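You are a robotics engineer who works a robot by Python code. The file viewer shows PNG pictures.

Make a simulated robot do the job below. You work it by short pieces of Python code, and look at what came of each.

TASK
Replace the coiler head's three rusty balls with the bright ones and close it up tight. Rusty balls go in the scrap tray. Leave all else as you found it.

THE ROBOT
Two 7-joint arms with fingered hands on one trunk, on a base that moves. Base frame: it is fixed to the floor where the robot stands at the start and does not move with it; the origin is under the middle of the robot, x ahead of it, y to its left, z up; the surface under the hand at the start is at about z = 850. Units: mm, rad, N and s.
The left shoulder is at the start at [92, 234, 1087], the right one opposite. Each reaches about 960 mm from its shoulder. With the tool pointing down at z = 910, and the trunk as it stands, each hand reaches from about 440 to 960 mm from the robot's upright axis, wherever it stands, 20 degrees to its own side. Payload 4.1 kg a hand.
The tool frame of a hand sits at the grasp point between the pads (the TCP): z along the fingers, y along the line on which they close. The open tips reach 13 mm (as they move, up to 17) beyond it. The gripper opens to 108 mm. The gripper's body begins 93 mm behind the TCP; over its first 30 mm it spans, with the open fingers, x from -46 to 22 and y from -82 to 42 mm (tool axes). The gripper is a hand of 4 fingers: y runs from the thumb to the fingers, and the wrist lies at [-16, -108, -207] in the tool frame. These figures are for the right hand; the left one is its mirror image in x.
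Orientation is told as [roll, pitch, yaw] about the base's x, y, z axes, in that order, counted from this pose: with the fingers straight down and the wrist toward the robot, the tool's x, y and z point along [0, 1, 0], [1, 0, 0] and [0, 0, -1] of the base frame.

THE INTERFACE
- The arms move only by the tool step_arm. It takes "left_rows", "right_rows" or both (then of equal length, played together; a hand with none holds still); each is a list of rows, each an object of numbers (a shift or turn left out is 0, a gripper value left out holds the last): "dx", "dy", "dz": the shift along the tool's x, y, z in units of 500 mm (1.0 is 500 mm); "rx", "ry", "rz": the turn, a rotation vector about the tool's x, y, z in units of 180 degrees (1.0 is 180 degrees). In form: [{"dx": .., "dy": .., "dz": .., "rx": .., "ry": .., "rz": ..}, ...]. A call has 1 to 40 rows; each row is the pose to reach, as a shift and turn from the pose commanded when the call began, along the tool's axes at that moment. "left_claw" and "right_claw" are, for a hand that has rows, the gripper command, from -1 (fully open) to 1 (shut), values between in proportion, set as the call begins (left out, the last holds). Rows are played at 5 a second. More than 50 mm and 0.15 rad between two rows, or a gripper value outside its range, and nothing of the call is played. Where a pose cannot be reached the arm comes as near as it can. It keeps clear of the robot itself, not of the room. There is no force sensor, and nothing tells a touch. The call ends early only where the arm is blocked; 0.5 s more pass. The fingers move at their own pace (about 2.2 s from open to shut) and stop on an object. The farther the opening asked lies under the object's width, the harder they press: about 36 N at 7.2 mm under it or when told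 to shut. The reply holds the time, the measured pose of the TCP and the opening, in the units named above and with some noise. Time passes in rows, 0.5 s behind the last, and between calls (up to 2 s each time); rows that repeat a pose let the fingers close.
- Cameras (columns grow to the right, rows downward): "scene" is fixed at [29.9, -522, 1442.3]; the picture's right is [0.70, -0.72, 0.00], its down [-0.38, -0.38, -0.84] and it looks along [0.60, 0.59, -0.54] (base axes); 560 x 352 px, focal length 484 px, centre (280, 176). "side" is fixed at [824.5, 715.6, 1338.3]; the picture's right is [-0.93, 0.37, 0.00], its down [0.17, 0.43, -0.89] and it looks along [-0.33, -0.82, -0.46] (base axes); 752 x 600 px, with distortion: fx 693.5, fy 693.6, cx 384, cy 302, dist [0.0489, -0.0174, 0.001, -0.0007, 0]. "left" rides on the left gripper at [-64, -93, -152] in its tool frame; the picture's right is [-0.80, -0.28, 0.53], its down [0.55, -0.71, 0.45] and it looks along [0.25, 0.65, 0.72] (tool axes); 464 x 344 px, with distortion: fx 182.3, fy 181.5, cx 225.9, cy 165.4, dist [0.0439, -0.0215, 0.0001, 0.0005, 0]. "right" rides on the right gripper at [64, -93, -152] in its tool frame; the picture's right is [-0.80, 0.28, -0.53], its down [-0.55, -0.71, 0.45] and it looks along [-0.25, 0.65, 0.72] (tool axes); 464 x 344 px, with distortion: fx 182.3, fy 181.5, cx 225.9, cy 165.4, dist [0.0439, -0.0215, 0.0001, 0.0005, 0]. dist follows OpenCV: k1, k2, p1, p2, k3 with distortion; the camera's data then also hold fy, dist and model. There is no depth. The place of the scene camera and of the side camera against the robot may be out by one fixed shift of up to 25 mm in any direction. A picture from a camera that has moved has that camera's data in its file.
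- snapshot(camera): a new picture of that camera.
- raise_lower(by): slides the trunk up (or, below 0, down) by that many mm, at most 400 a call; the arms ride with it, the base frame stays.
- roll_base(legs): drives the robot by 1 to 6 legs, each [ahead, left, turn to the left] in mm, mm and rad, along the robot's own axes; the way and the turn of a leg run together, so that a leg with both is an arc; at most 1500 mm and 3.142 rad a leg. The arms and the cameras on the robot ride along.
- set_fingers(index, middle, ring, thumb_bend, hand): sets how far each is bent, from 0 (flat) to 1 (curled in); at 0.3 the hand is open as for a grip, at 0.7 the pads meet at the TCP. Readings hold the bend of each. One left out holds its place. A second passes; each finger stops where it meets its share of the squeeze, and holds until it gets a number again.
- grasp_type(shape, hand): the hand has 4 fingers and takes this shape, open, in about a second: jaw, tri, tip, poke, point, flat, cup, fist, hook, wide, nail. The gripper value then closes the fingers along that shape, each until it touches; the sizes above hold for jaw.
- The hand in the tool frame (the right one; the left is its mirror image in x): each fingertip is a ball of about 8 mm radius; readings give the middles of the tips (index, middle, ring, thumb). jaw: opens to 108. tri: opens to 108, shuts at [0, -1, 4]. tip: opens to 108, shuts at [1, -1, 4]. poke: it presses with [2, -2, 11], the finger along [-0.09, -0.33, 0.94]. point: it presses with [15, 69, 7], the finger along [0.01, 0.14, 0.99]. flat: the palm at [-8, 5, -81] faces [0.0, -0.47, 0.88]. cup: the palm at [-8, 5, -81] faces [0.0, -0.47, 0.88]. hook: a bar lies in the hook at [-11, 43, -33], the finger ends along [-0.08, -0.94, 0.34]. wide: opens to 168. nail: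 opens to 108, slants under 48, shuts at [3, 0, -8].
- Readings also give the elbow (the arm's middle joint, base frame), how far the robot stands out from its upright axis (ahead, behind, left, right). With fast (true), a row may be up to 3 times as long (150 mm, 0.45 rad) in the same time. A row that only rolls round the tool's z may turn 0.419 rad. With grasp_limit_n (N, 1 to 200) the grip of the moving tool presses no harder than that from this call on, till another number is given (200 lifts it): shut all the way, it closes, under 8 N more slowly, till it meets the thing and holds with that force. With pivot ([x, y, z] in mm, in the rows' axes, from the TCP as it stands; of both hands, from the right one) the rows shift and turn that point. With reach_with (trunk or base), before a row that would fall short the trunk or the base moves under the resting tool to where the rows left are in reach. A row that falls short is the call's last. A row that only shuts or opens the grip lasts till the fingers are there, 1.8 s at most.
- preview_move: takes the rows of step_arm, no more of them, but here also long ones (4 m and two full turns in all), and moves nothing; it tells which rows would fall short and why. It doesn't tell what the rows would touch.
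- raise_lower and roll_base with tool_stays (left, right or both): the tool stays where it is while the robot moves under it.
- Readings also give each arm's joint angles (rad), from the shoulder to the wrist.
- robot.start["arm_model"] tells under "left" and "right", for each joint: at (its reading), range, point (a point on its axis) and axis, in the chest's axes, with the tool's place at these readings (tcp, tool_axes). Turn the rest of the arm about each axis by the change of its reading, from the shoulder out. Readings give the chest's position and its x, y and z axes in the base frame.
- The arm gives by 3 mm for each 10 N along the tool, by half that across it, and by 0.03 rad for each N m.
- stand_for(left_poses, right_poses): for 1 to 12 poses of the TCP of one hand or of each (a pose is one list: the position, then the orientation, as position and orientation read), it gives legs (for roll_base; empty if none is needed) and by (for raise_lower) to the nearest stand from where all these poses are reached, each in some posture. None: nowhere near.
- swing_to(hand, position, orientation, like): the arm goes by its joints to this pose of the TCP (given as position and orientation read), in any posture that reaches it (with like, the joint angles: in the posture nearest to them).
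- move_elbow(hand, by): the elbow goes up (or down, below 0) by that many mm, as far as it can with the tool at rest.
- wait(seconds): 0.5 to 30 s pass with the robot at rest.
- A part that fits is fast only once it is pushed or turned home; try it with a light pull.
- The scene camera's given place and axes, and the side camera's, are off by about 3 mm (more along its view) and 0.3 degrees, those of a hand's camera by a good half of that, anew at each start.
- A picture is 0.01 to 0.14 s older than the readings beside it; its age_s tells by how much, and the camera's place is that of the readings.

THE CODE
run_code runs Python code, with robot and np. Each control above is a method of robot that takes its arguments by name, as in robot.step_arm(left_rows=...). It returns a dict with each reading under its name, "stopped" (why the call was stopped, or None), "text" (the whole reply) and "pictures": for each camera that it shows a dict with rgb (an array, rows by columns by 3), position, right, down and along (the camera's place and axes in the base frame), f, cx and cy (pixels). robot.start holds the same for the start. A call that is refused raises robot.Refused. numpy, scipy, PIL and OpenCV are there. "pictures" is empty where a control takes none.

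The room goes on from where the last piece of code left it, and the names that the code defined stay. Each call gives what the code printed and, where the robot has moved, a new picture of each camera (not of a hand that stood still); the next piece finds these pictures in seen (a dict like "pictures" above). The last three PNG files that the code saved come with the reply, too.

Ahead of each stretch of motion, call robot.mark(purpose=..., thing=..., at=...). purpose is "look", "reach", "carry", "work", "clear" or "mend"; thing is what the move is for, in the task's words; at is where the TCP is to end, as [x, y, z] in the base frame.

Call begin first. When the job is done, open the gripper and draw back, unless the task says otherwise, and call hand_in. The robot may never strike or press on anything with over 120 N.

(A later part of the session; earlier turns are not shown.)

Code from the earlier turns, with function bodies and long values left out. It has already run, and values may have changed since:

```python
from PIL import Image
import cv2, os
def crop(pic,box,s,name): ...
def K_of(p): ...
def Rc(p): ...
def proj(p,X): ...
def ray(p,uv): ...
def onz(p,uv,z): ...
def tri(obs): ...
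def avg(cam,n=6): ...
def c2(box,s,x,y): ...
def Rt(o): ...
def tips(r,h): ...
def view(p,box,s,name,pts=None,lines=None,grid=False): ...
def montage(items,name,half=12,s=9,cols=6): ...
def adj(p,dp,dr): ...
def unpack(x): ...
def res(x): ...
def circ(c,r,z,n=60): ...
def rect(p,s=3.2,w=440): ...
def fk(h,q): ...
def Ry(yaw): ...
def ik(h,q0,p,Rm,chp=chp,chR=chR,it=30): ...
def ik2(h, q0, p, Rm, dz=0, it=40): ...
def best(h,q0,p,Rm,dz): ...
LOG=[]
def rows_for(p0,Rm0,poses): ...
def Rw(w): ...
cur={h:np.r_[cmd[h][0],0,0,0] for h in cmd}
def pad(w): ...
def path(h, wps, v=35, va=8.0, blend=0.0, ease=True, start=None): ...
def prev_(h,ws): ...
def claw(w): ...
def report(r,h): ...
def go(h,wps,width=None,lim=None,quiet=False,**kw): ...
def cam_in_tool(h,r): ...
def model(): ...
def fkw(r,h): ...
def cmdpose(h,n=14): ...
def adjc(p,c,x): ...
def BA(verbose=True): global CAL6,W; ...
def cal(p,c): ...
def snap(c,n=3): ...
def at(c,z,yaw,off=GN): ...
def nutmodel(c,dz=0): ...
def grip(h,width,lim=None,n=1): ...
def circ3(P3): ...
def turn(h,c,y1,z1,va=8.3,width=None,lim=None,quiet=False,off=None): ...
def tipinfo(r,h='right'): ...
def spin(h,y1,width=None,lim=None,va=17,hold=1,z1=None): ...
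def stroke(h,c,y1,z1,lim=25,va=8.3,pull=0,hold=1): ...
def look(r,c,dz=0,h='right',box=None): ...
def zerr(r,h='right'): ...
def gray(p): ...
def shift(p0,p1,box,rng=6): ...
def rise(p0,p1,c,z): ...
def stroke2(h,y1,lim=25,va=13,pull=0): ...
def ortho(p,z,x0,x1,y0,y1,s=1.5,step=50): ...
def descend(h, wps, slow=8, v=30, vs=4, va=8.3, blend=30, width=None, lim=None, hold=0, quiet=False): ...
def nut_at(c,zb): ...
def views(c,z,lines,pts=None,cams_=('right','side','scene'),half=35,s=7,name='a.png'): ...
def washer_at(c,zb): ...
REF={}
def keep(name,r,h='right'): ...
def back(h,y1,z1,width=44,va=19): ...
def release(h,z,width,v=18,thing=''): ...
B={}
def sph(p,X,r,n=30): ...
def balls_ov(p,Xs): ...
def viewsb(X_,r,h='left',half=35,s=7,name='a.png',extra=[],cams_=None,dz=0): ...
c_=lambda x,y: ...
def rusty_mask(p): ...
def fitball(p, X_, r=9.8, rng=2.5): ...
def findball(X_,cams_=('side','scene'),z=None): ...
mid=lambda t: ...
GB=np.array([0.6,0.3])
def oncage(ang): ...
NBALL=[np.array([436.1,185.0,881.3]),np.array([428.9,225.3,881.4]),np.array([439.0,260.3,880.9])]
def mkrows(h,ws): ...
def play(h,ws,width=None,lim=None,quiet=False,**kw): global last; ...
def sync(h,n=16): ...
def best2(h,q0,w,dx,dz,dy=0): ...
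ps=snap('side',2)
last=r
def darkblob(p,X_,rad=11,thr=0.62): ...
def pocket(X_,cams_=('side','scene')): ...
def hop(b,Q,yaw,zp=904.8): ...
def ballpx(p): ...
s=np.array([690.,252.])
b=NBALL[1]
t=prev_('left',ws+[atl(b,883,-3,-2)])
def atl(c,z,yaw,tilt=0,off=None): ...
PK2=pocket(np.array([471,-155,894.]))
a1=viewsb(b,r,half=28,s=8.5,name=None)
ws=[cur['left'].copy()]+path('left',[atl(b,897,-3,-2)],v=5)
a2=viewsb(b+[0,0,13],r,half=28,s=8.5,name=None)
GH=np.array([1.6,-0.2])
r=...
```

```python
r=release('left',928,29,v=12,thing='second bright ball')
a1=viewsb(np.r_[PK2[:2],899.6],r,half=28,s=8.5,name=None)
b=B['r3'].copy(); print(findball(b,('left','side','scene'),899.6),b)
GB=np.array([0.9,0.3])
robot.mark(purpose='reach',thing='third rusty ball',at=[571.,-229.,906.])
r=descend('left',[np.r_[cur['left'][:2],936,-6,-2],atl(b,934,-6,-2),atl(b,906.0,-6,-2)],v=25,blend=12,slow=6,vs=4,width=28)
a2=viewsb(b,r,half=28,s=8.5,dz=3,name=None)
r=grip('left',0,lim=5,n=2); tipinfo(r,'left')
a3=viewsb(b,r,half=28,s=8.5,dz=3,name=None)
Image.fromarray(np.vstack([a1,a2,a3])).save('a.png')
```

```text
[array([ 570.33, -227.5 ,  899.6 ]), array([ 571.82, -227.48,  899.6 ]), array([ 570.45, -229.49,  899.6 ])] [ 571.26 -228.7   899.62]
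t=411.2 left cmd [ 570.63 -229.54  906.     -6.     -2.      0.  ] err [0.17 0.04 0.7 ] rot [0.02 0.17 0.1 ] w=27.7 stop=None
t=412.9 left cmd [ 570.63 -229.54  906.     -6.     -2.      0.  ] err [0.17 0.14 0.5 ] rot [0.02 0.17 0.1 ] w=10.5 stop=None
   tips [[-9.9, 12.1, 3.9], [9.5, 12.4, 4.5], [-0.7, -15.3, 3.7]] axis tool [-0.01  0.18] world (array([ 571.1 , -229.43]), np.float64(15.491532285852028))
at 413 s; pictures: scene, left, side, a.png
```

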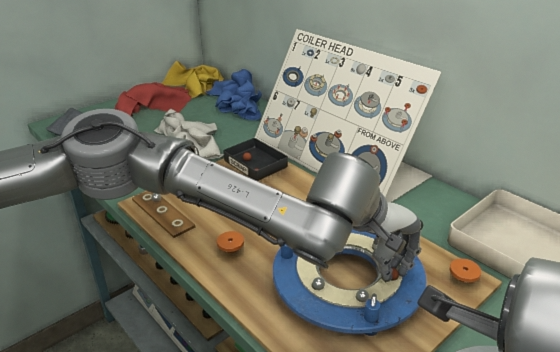

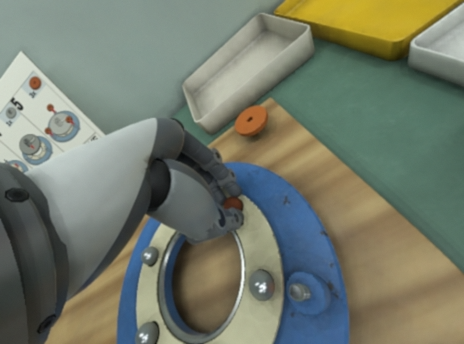

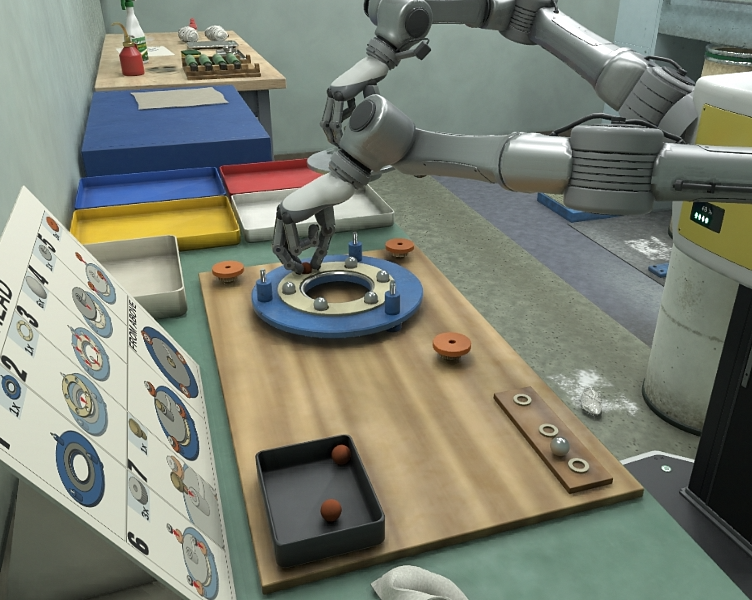

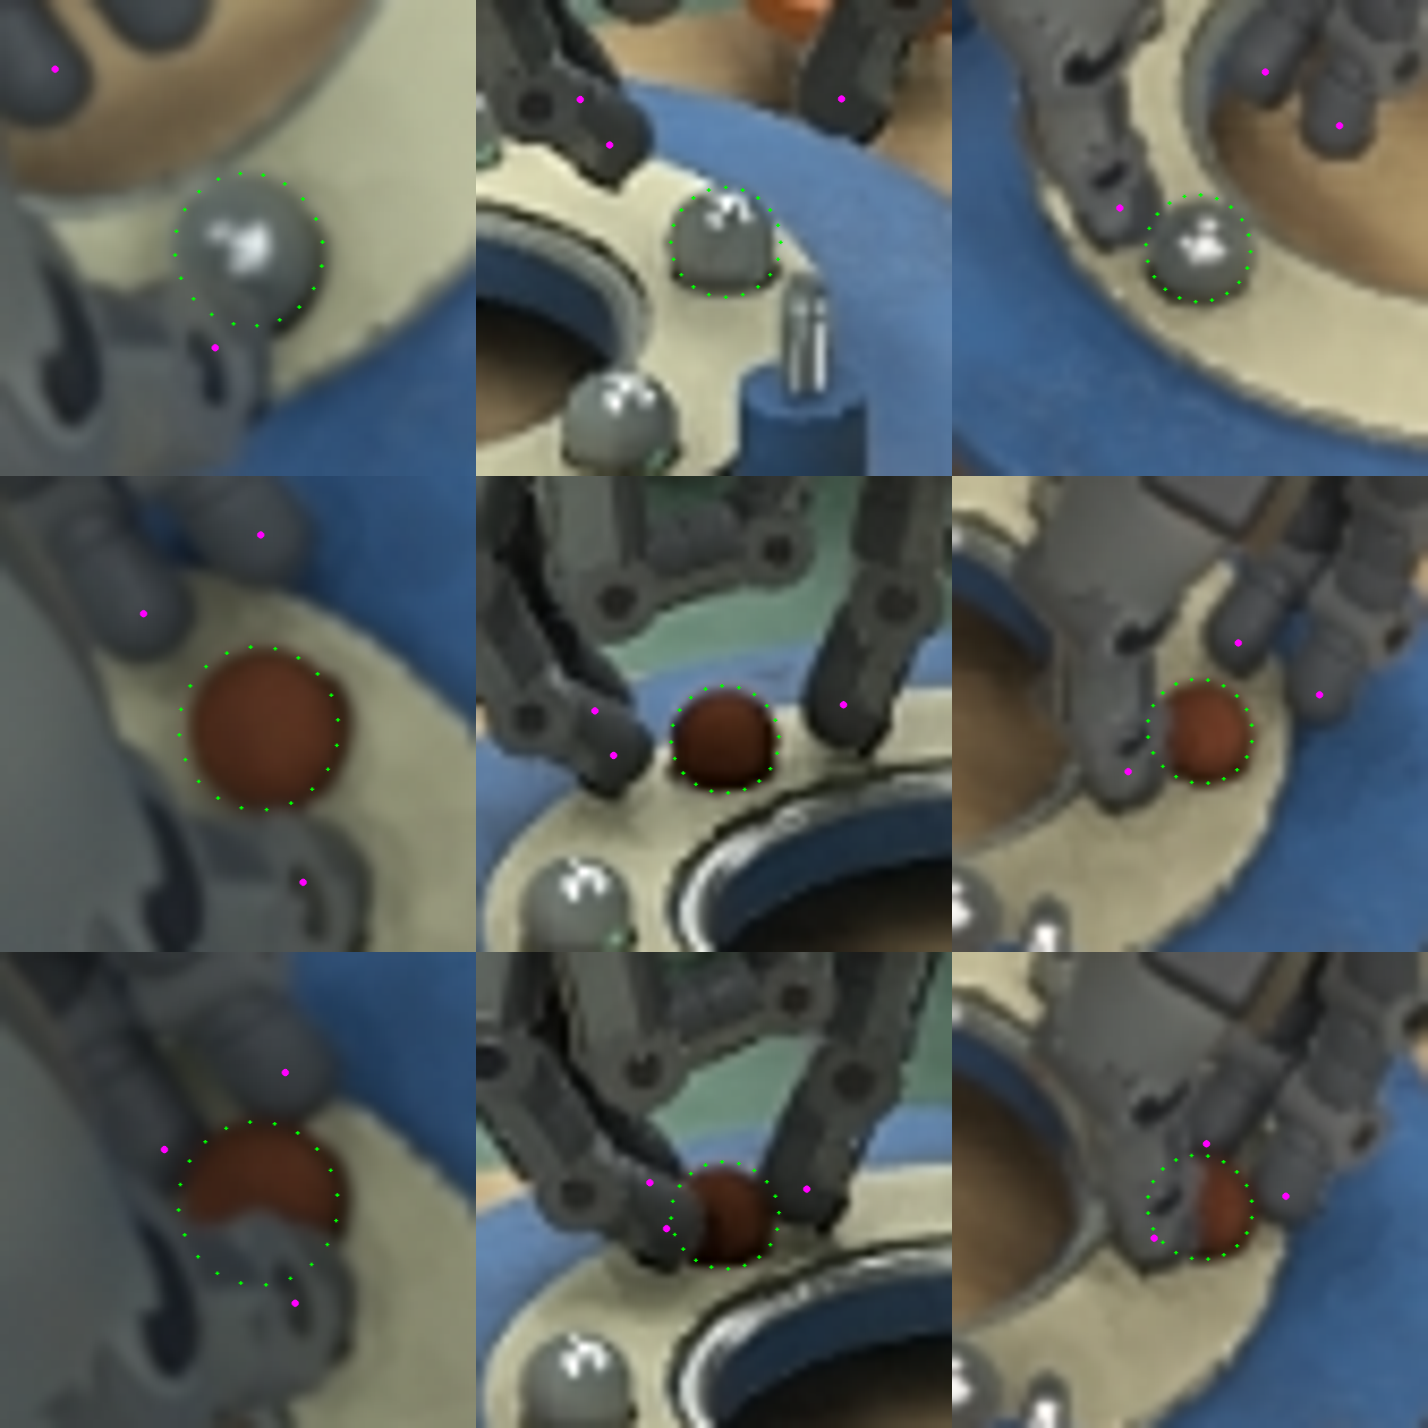

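```python
Q=oncage(-46)
robot.mark(purpose='work',thing='third rusty ball (get the tips under its equator)',at=[float(Q[0]),float(Q[1]),905.])
r=play('left',hop(b,Q,-6),lim=4); tipinfo(r,'left')
a1=viewsb(Q,r,half=28,s=8.5,name=None); bp=ballpx(snap('left')); print(bp)
assert abs(bp[0]-229)<2.5 and bp[2]>120
robot.mark(purpose='carry',thing='third rusty ball',at=[705.,215.,884.])
ws=[cur['left'].copy()]+path('left',[atl(Q,919,-6,-2)],v=5)
r=play('left',ws,width=8,lim=8); tipinfo(r,'left')
print('now',ballpx(snap('left')))
a2=viewsb(Q+[0,0,14],r,half=28,s=8.5,name=None)
Image.fromarray(np.vstack([a1,a2])).save('a.png')
ps=snap('side'); print([onz(ps,uv,876) for uv in((341,454),(331,511))])
```

```text
t=415.0 left cmd [ 591.83 -215.17  904.8    -6.     -2.      0.  ] err [1.37 0.77 5.7 ] rot [ 0.05 -0.07  0.1 ] w=12.1 stop=None
   tips [[-9.9, 12.1, 3.9], [9.5, 12.4, 4.5], [-0.7, -15.3, 3.7]] axis tool [-0.01  0.18] world (array([ 593.52, -214.43]), np.float64(15.490905140608993))
[231.6 202.7 178.9]
Traceback (most recent call last):
  File "code89", line 6, in <module>
    assert abs(bp[0]-229)<2.5 and bp[2]>120
           ^^^^^^^^^^^^^^^^^^^^^^^^^^^^^^^^
AssertionError
at 415 s; pictures: scene, left, side
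```

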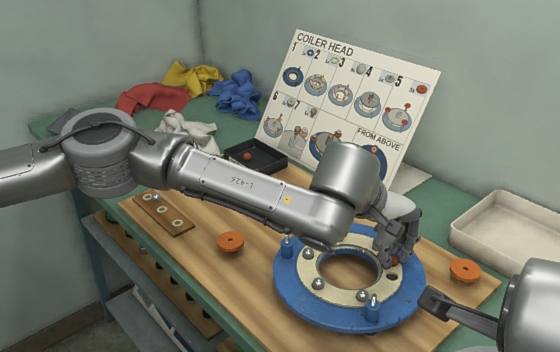

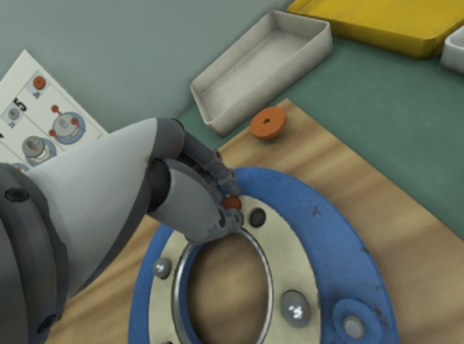

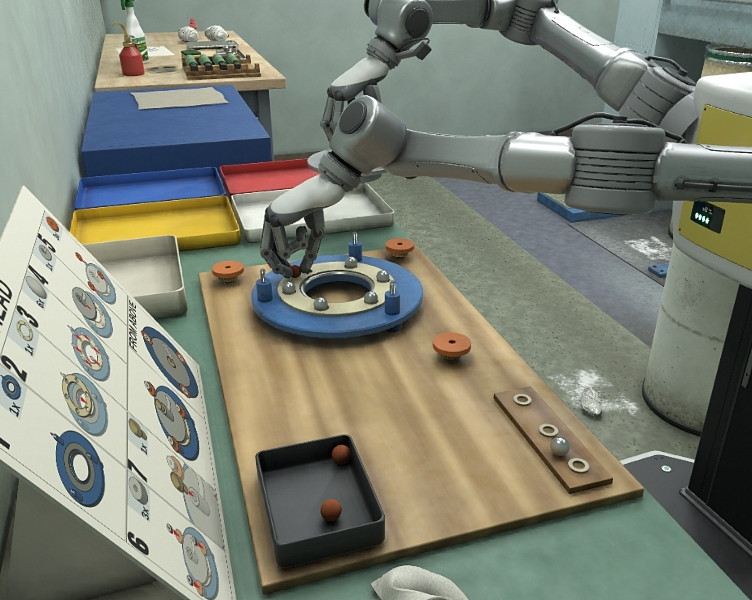

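```python
r=last
print(r['text'])
print(tips(r,'left'))
tipinfo(r,'left')
im=viewsb(Q,r,'left',half=40,s=7,name='a.png')
p=snap('left'); Image.fromarray(cv2.resize(p['rgb'],None,fx=2.5,fy=2.5,interpolation=cv2.INTER_CUBIC)).save('b.png')
p=snap('side'); u=proj(p,Q)[0].astype(int); view(p,(u[0]-120,u[1]-120,u[0]+120,u[1]+80),5,'c.png')
for l in LOG[-8:]:
    print(l[0],l[1],l[2]['t'],l[2][l[0]+'_position'],l[2][l[0]+'_gripper_width'],l[2][l[0]+'_bend'])
```

```text
t: 415.0
left_position: [593.2, -214.4, 910.5]
left_orientation: [0.001, -0.036, -0.103]
left_gripper_width: 12.1
left_shape: tri
left_bend: [0.67, 0.66, 1.0, 0.65]
left_fingertips: [[-9.9, 12.1, 3.9], [9.5, 12.4, 4.5], [27.2, -5.8, -68.3], [-0.7, -15.3, 3.7]]
left_joint angles: [1.737, 0.073, -1.47, 0.97, 1.112, -1.173, 1.297]
left_elbow: [283.5, 103.0, 1114.0]
right_position: [397.5, -479.7, 1017.9]
right_orientation: [0.0, 0.0, 0.003]
right_gripper_width: 27.1
right_shape: tri
right_bend: [0.59, 0.59, 1.0, 0.56]
right_fingertips: [[8.9, 23.5, 4.2], [-10.0, 23.3, 3.9], [-27.2, -4.4, -71.1], [-1.6, -25.0, 3.1]]
right_joint angles: [1.904, 1.82, -1.803, 1.702, -1.395, 0.976, -2.901]
right_elbow: [-30.7, -589.7, 1215.2]
left joints allow a turn about the tool's z of: [1.047, -0.349]
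trunk travel left (down, up): [-572.0, 368.0]
robot x, y, heading: [-168.6, -2.5, -0.002]
stands out: [821.0, 289.0, 313.0, 667.0]
chest position: [-166.4, -3.3, 1065.1]
chest axes: [[1.0, -0.0017, -0.0041], [0.0017, 1.0, 0.0035], [0.0041, -0.0035, 1.0]]
[[ 604.35 -225.5   907.03]
 [ 606.66 -206.24  906.46]
 [ 587.78 -186.56  978.57]
 [ 578.05 -213.53  906.25]]
   tips [[-9.9, 12.1, 3.9], [9.5, 12.4, 4.5], [-0.7, -15.3, 3.7]] axis tool [-0.01  0.18] world (array([ 593.52, -214.43]), np.float64(15.490905140608993))
left [428.33 224.73 883.6   -3.    -2.     0.  ] 399.7 [429.4, 224.4, 884.7] 30.3 [0.59, 0.59, 0.95, 0.59]
left [428.33 224.73 883.6   -3.    -2.     0.  ] 401.0 [429.6, 224.1, 885.0] 13.9 [0.66, 0.65, 0.95, 0.64]
left [428.33 224.73 897.    -3.    -2.     0.  ] 402.7 [428.0, 225.5, 898.2] 11.2 [0.67, 0.65, 1.0, 0.65]
left [ 471.26 -157.16  907.3    -6.     -2.      0.  ] 406.6 [471.3, -157.0, 907.7] 12.6 [0.67, 0.66, 1.0, 0.65]
left [ 471.26 -157.16  928.     -6.     -2.      0.  ] 408.7 [472.3, -157.9, 928.4] 27.8 [0.59, 0.59, 0.95, 0.6]
left [ 570.63 -229.54  906.     -6.     -2.      0.  ] 411.2 [570.8, -229.5, 906.7] 27.7 [0.59, 0.59, 0.95, 0.6]
left [ 570.63 -229.54  906.     -6.     -2.      0.  ] 412.9 [570.8, -229.4, 906.5] 10.5 [0.66, 0.66, 0.99, 0.66]
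left [ 591.83 -215.17  904.8    -6.     -2.      0.  ] 415.0 [593.2, -214.4, 910.5] 12.1 [0.67, 0.66, 1.0, 0.65]
at 415 s; pictures: a.png, b.png, c.png
```

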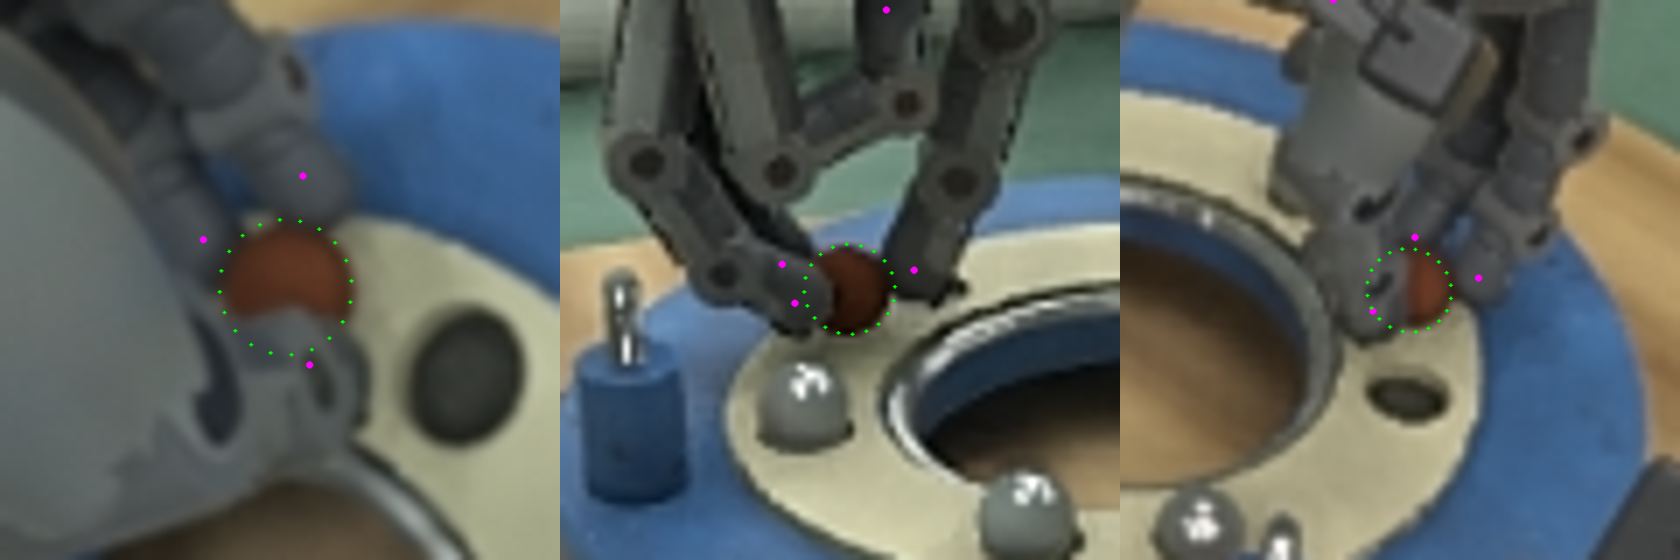

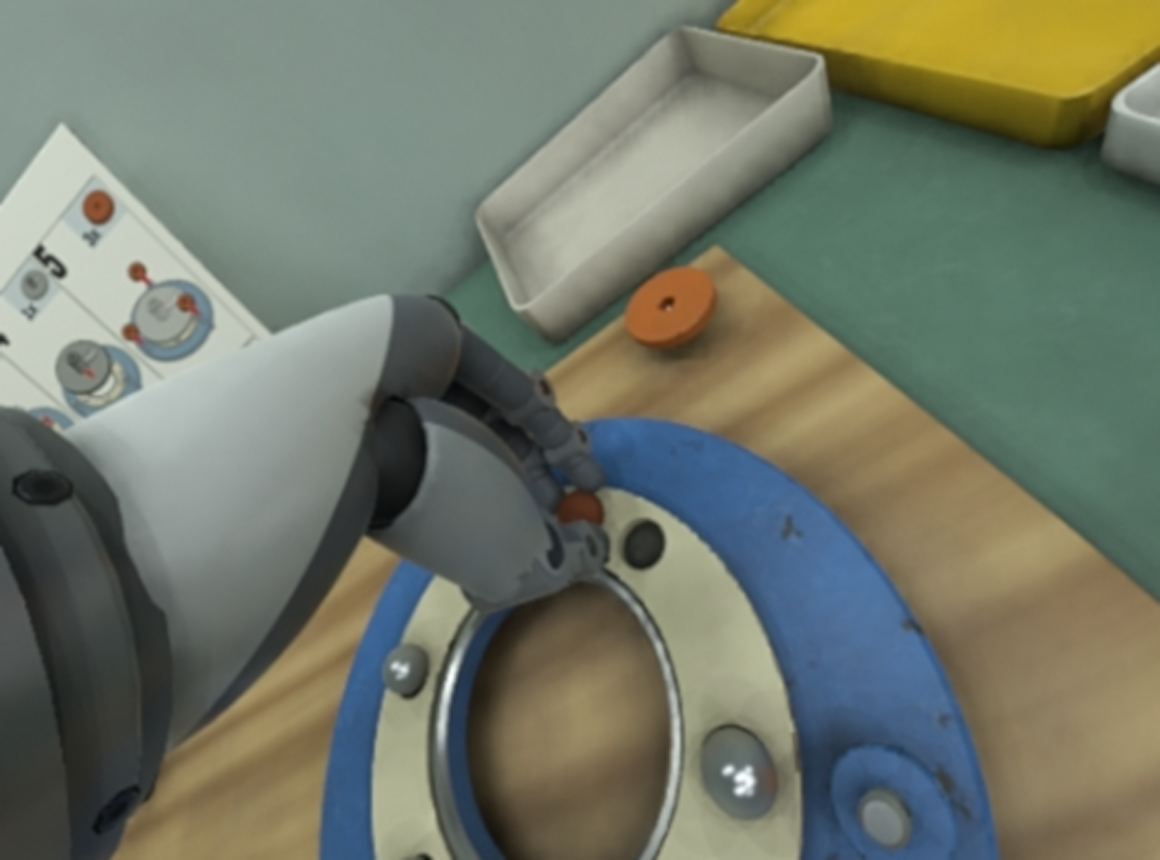

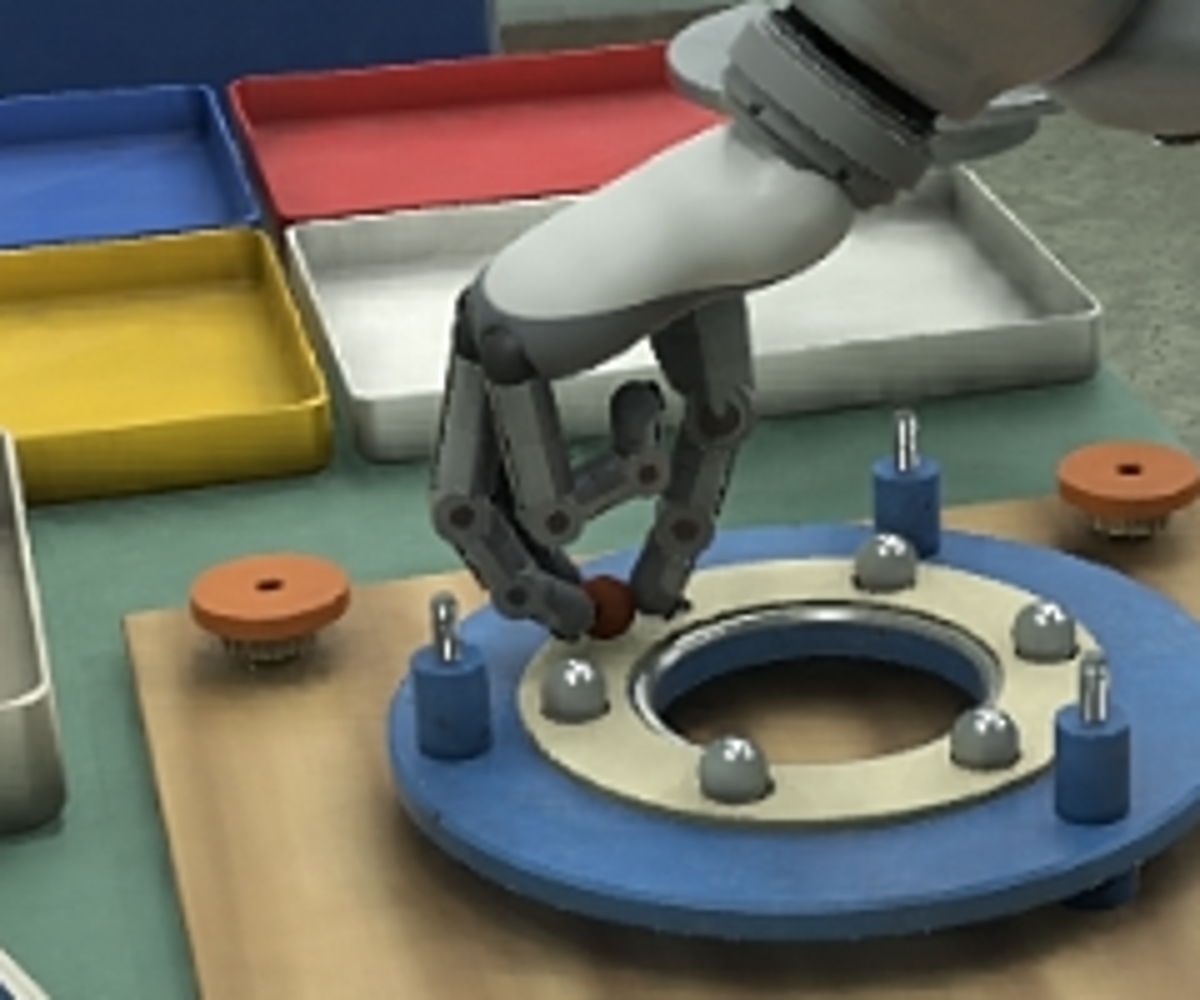

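```python
robot.mark(purpose='reach',thing='third rusty ball',at=[592.5,-214.3,905.5])
w=cur['left'].copy(); w[2]=905.3
r=play('left',[w],width=16.5,lim=4)
print(zerr(r), tips(r,'left'))
if r['left_position'][2]<908.0:
    r=grip('left',0,lim=5)
    print(tips(r,'left'))
print(ballpx(snap('left')))
im=viewsb(Q,r,'left',half=40,s=7,name='a.png')
```

```text
t=415.7 left cmd [ 591.83 -215.17  905.3    -6.     -2.      0.  ] err [0.97 1.17 1.1 ] rot [0.12 0.04 0.1 ] w=14.9 stop=None
(np.float64(0.22730381805104116), np.float64(0.6273038180511321)) [[ 606.09 -225.02  902.17]
 [ 609.41 -205.15  903.35]
 [ 587.51 -186.25  974.52]
 [ 576.03 -211.96  902.92]]
t=416.5 left cmd [ 591.83 -215.17  905.3    -6.     -2.      0.  ] err [0.57 1.17 0.9 ] rot [0.13 0.1  0.1 ] w=13.7 stop=None
[[ 604.76 -225.22  901.82]
 [ 607.6  -205.41  902.39]
 [ 585.78 -187.11  971.08]
 [ 576.94 -213.    902.39]]
[229.6 202.8 228.9]
at 416 s; pictures: scene, left, side, a.png
```

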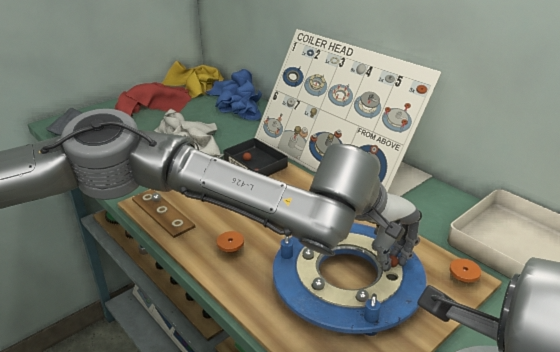

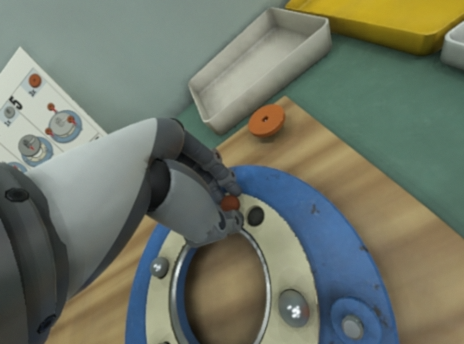

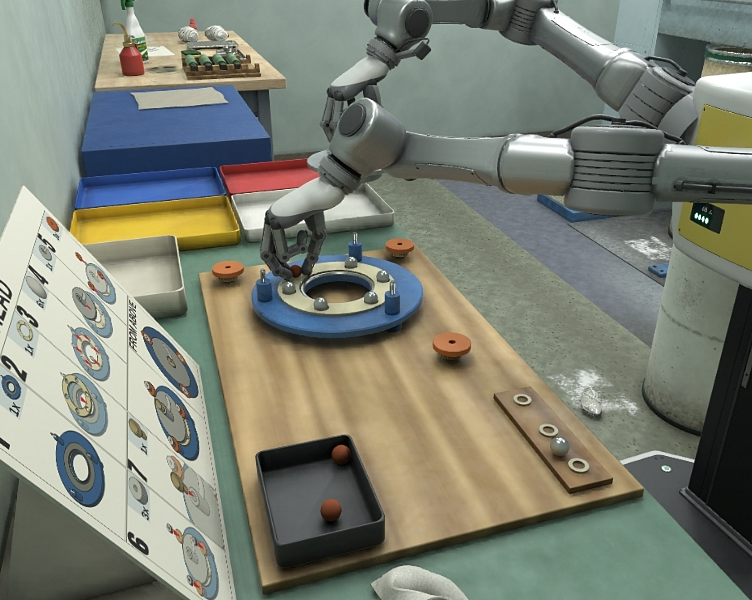

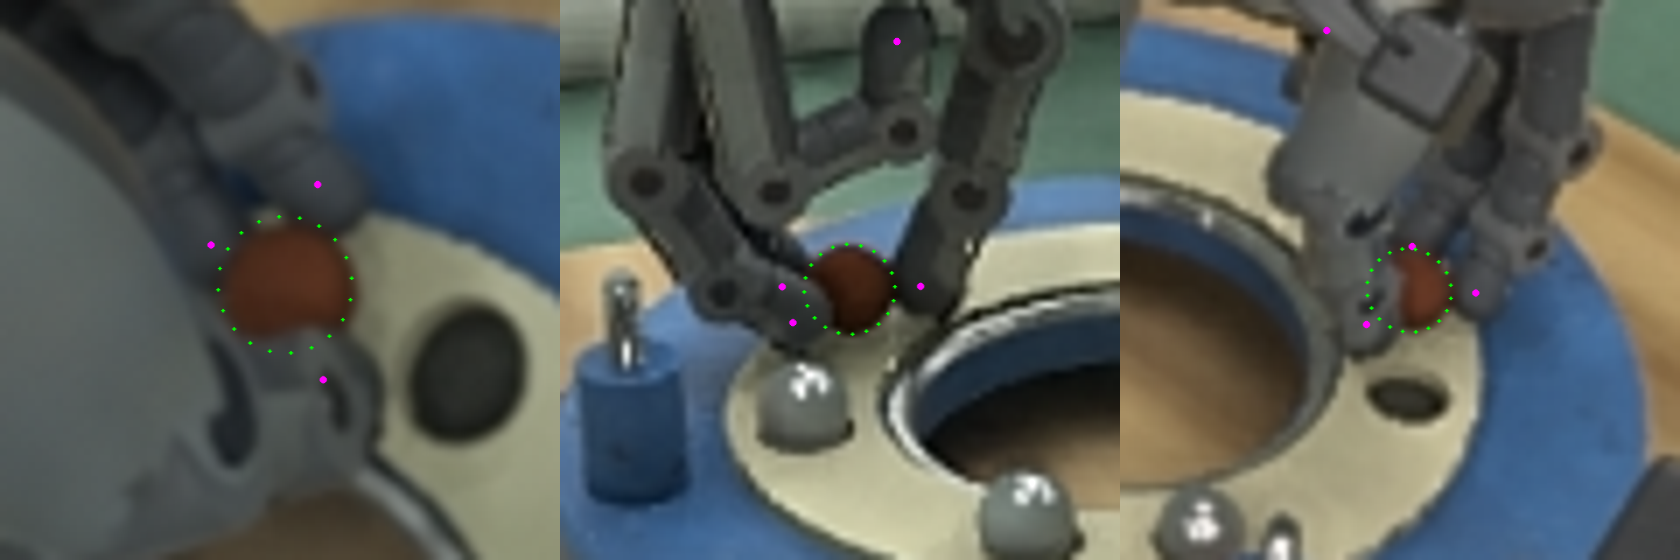

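```python
for l in LOG[-18:]:
    print(l[0],l[1],l[2]['t'],l[2][l[0]+'_position'],l[2][l[0]+'_gripper_width'])
robot.mark(purpose='carry',thing='third rusty ball to the scrap tray',at=[700.,215.,883.5])
w=cur['left'].copy(); w[2]=919
r=play('left',[cur['left'].copy()]+path('left',[w],v=6,ease=False),width=8,lim=8)
print(ballpx(snap('left')))
im=viewsb(np.r_[Q[:2],917],r,'left',half=40,s=7,name='a.png')
p=snap('side'); u=proj(p,np.array([700,230,870.]))[0].astype(int); view(p,(u[0]-90,u[1]-90,u[0]+90,u[1]+90),5,'c.png',pts=[[700,215,873.],[665,180,873],[690,250,873]])
```

```text
left [ 471.9  -155.44  906.     -6.     -2.      0.  ] 383.1 [471.3, -156.7, 905.4] 28.7
left [ 471.9  -155.44  906.     -6.     -2.      0.  ] 384.4 [471.2, -156.7, 905.8] 13.0
left [ 471.9  -155.44  906.     -6.     -2.      0.  ] 385.1 [471.3, -156.7, 905.7] 13.7
left [ 472.82 -180.74  904.8    -6.     -2.      0.  ] 387.2 [472.5, -181.3, 905.6] 14.7
left [ 472. -180.  919.   -6.   -2.    0.] 388.9 [472.2, -178.8, 920.2] 13.6
left [689.43 251.43 883.5   -3.    -2.     0.  ] 393.8 [689.8, 252.6, 882.6] 12.6
left [689.43 251.43 912.    -3.    -2.     0.  ] 395.7 [689.9, 252.0, 912.3] 25.3
left [428. 224. 905.  -3.  -2.   0.] 398.4 [430.0, 223.6, 906.3] 30.3
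left [428.33 224.73 883.6   -3.    -2.     0.  ] 399.7 [429.4, 224.4, 884.7] 30.3
left [428.33 224.73 883.6   -3.    -2.     0.  ] 401.0 [429.6, 224.1, 885.0] 13.9
left [428.33 224.73 897.    -3.    -2.     0.  ] 402.7 [428.0, 225.5, 898.2] 11.2
left [ 471.26 -157.16  907.3    -6.     -2.      0.  ] 406.6 [471.3, -157.0, 907.7] 12.6
left [ 471.26 -157.16  928.     -6.     -2.      0.  ] 408.7 [472.3, -157.9, 928.4] 27.8
left [ 570.63 -229.54  906.     -6.     -2.      0.  ] 411.2 [570.8, -229.5, 906.7] 27.7
left [ 570.63 -229.54  906.     -6.     -2.      0.  ] 412.9 [570.8, -229.4, 906.5] 10.5
left [ 591.83 -215.17  904.8    -6.     -2.      0.  ] 415.0 [593.2, -214.4, 910.5] 12.1
left [ 591.83 -215.17  905.3    -6.     -2.      0.  ] 415.7 [592.8, -214.0, 906.4] 14.9
left [ 591.83 -215.17  905.3    -6.     -2.      0.  ] 416.5 [592.4, -214.0, 906.2] 13.7
t=418.6 left cmd [ 591.83 -215.17  919.     -6.     -2.      0.  ] err [-0.23  0.57  1.2 ] rot [0.12 0.04 0.1 ] w=10.4 stop=None
[230.1 202.2 209.1]
at 419 s; pictures: scene, left, side, a.png, c.png
```

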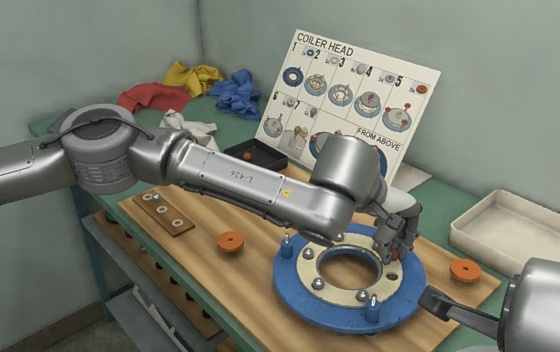

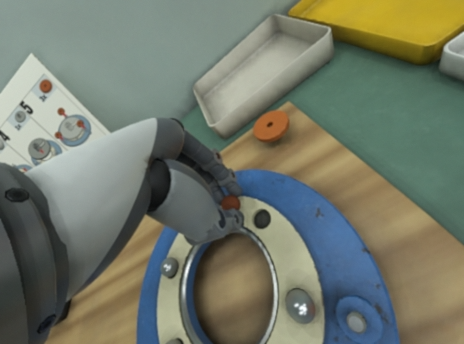

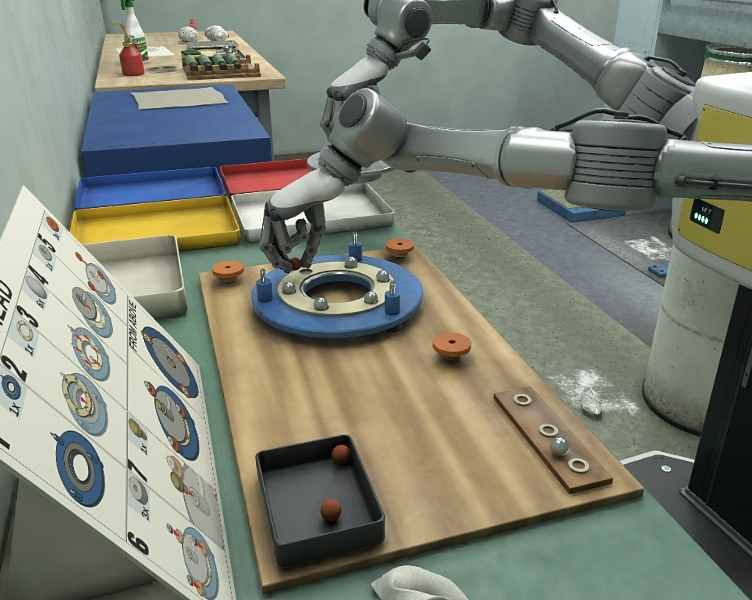

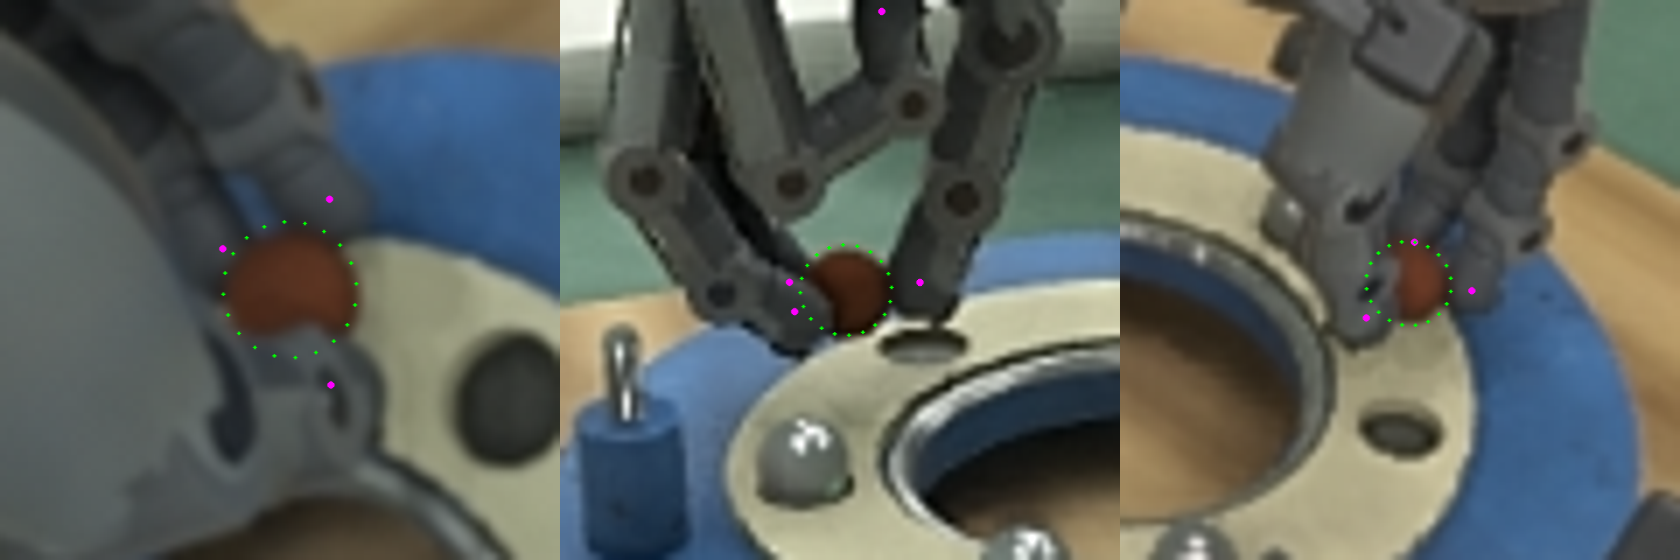

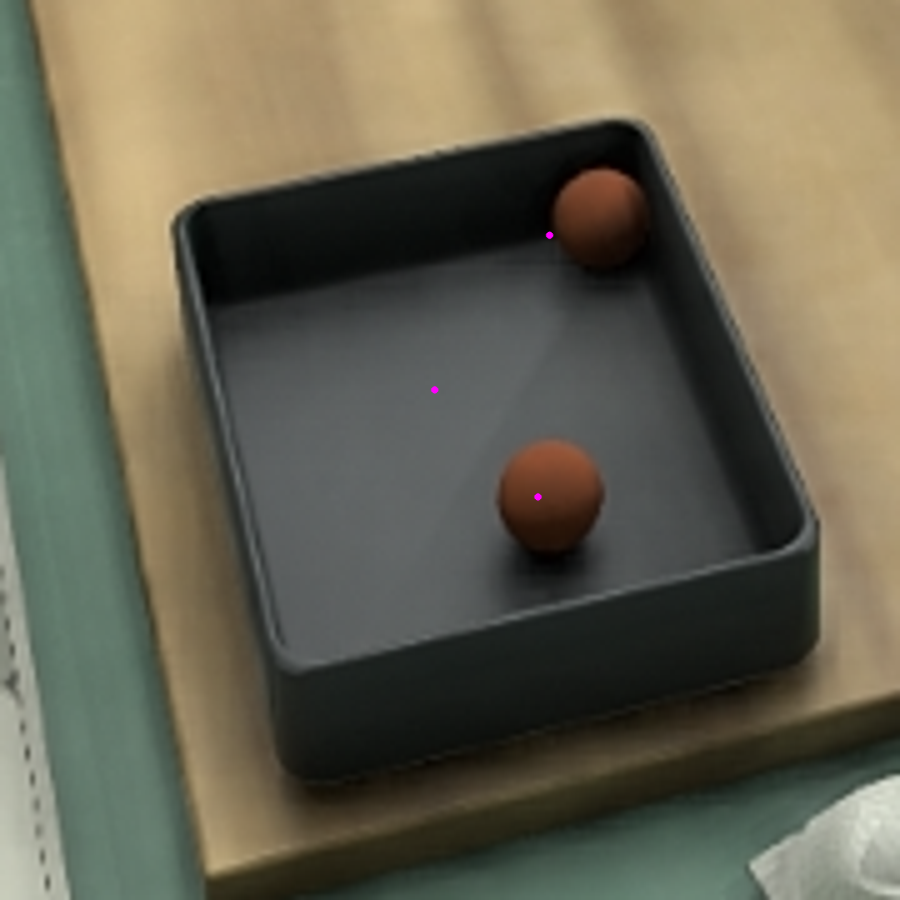

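```python
print([k for k in REF.keys()])
print(ballpx(snap('left',6)))
r=robot.wait(seconds=1.5); last=r
print(r['left_gripper_width'],r['left_fingertips'])
print(ballpx(snap('left',6)))
print(findball(np.r_[Q[:2],917],cams_=('side','scene')))
print(tips(r,'left'))
```

```text
['wC_open', 'wC_grip', 'wC_up', 'wC_down', 'wB_open', 'wB_grip', 'wB_up', 'wB_down', 'wA_open', 'wA_grip', 'wA_up', 'wA_down', 'pl_open', 'pl_grip', 'pl_up', 'pl_aside']
[230.1 202.2 209. ]
11.7 [[-10.0, 11.4, 4.9], [8.8, 13.2, 3.5], [26.6, -4.2, -70.1], [0.6, -14.5, 3.1]]
[230.  202.3 212.7]
(array([ 592.62, -213.69,  916.61]), array([0.6, 0.6]))
[[ 601.97 -225.93  915.46]
 [ 605.64 -207.41  916.96]
 [ 587.74 -187.81  989.98]
 [ 577.25 -212.72  916.42]]
at 420 s; pictures: scene, side
```

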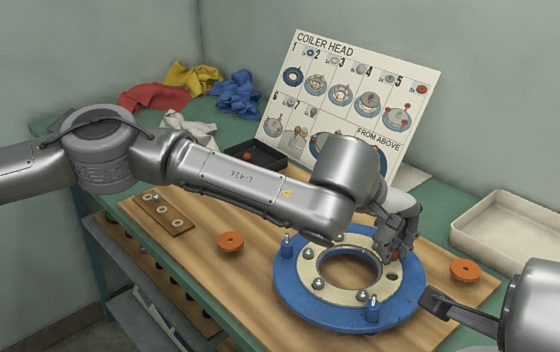

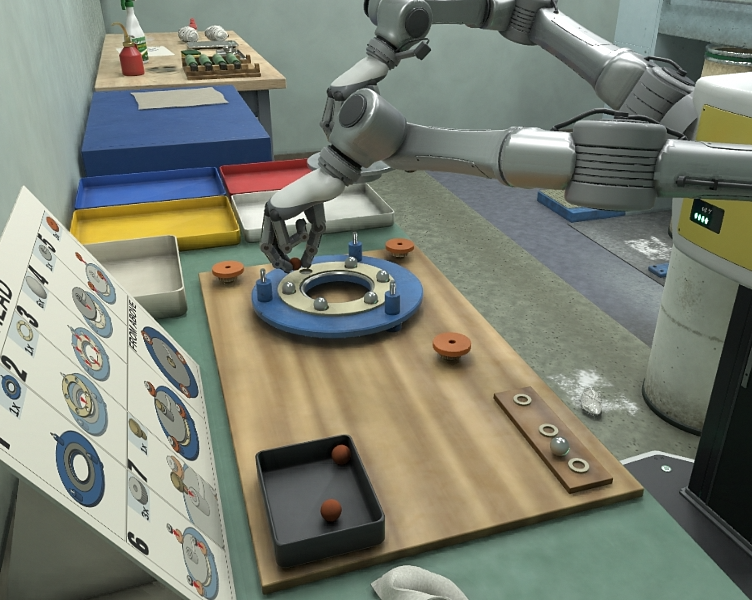

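```python
robot.mark(purpose='carry',thing='third rusty ball to the scrap tray',at=[695.,213.,883.5])
c0=cur['left'].copy()
r=descend('left',[[c0[0],c0[1]+3,968,-6,-2,0],[690,190,960,-3,-2,0],[695,213,925,-3,-2,0],[695,213,883.5,-3,-2,0]],slow=8,v=30,vs=4,blend=30)
print(ballpx(snap('left')))
im=viewsb(np.array([696,213,878.]),r,'left',half=40,s=7,name='a.png')
print(findball(NBALL[2]))
```

```text
t=425.7 left cmd [695.  213.  883.5  -3.   -2.    0. ] err [-0.6 -0.7  0.4] rot [-0.16  0.23 -0.04] w=10.8 stop=None
[230.7 201.7 251.5]
(array([440.1 , 265.28, 884.32]), array([2.8, 2.8]))
at 426 s; pictures: scene, left, side, a.png
```

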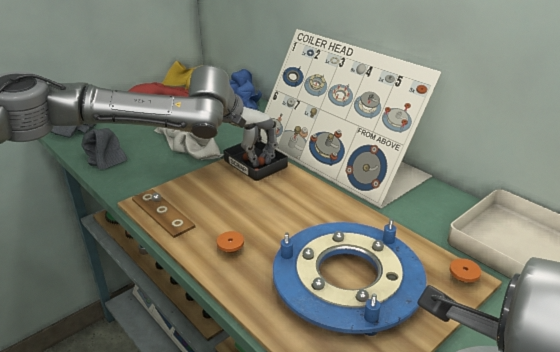

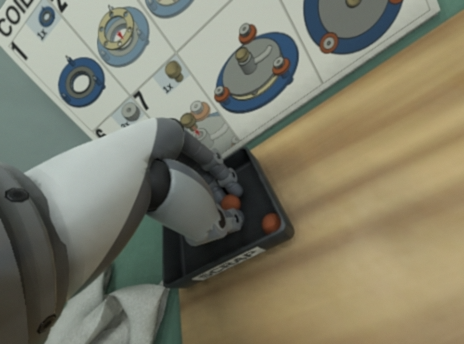

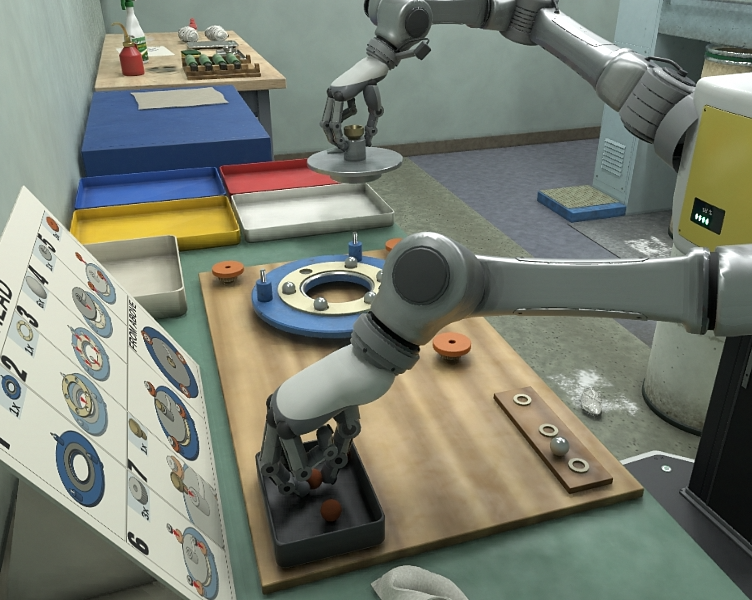

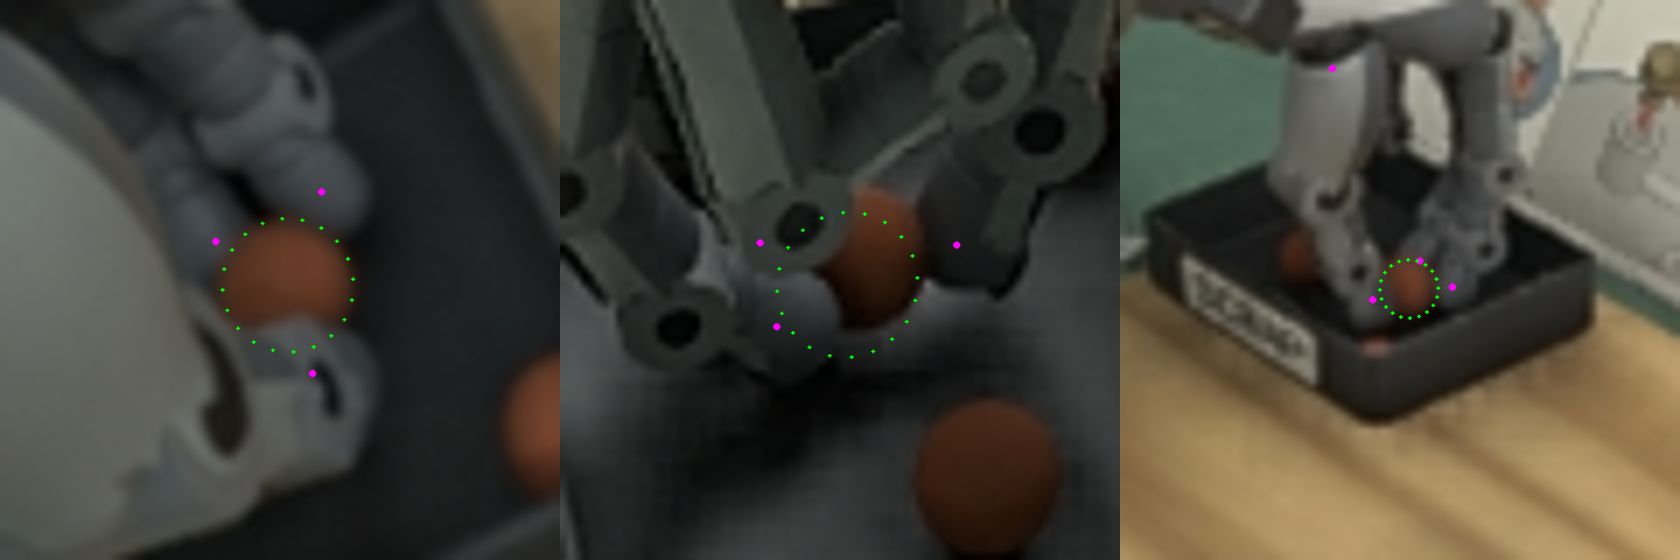

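```python
P3=pocket(np.array([571.3,-228.7,894]))
print(NBALL, findball(NBALL[2],z=880.9), findball(NBALL[2],z=880))
ims=[]
for k,half,s in (('side',45,8),('scene',30,12)):
    p=snap(k,6); u=proj(p,NBALL[2])[0].astype(int)
    ims.append(view(p,(u[0]-half,u[1]-half,u[0]+half,u[1]+half),s,None,lines=balls_ov(p,[NBALL[2]])))
Image.fromarray(np.hstack(ims)).save('a.png')
```

```text
pocket [ 572.08 -228.83  893.78] [0. 0.] [array([ 572.22, -228.43,  894.  ]), array([ 571.84, -228.93,  894.  ])]
[array([436.1, 185. , 881.3]), array([428.9, 225.3, 881.4]), array([439. , 260.3, 880.9])] [array([439.96, 260.57, 880.9 ]), array([440.49, 271.96, 880.9 ])] [array([439.22, 259.9 , 880.  ]), array([441.12, 273.18, 880.  ])]
at 426 s; pictures: b.png, a.png
```

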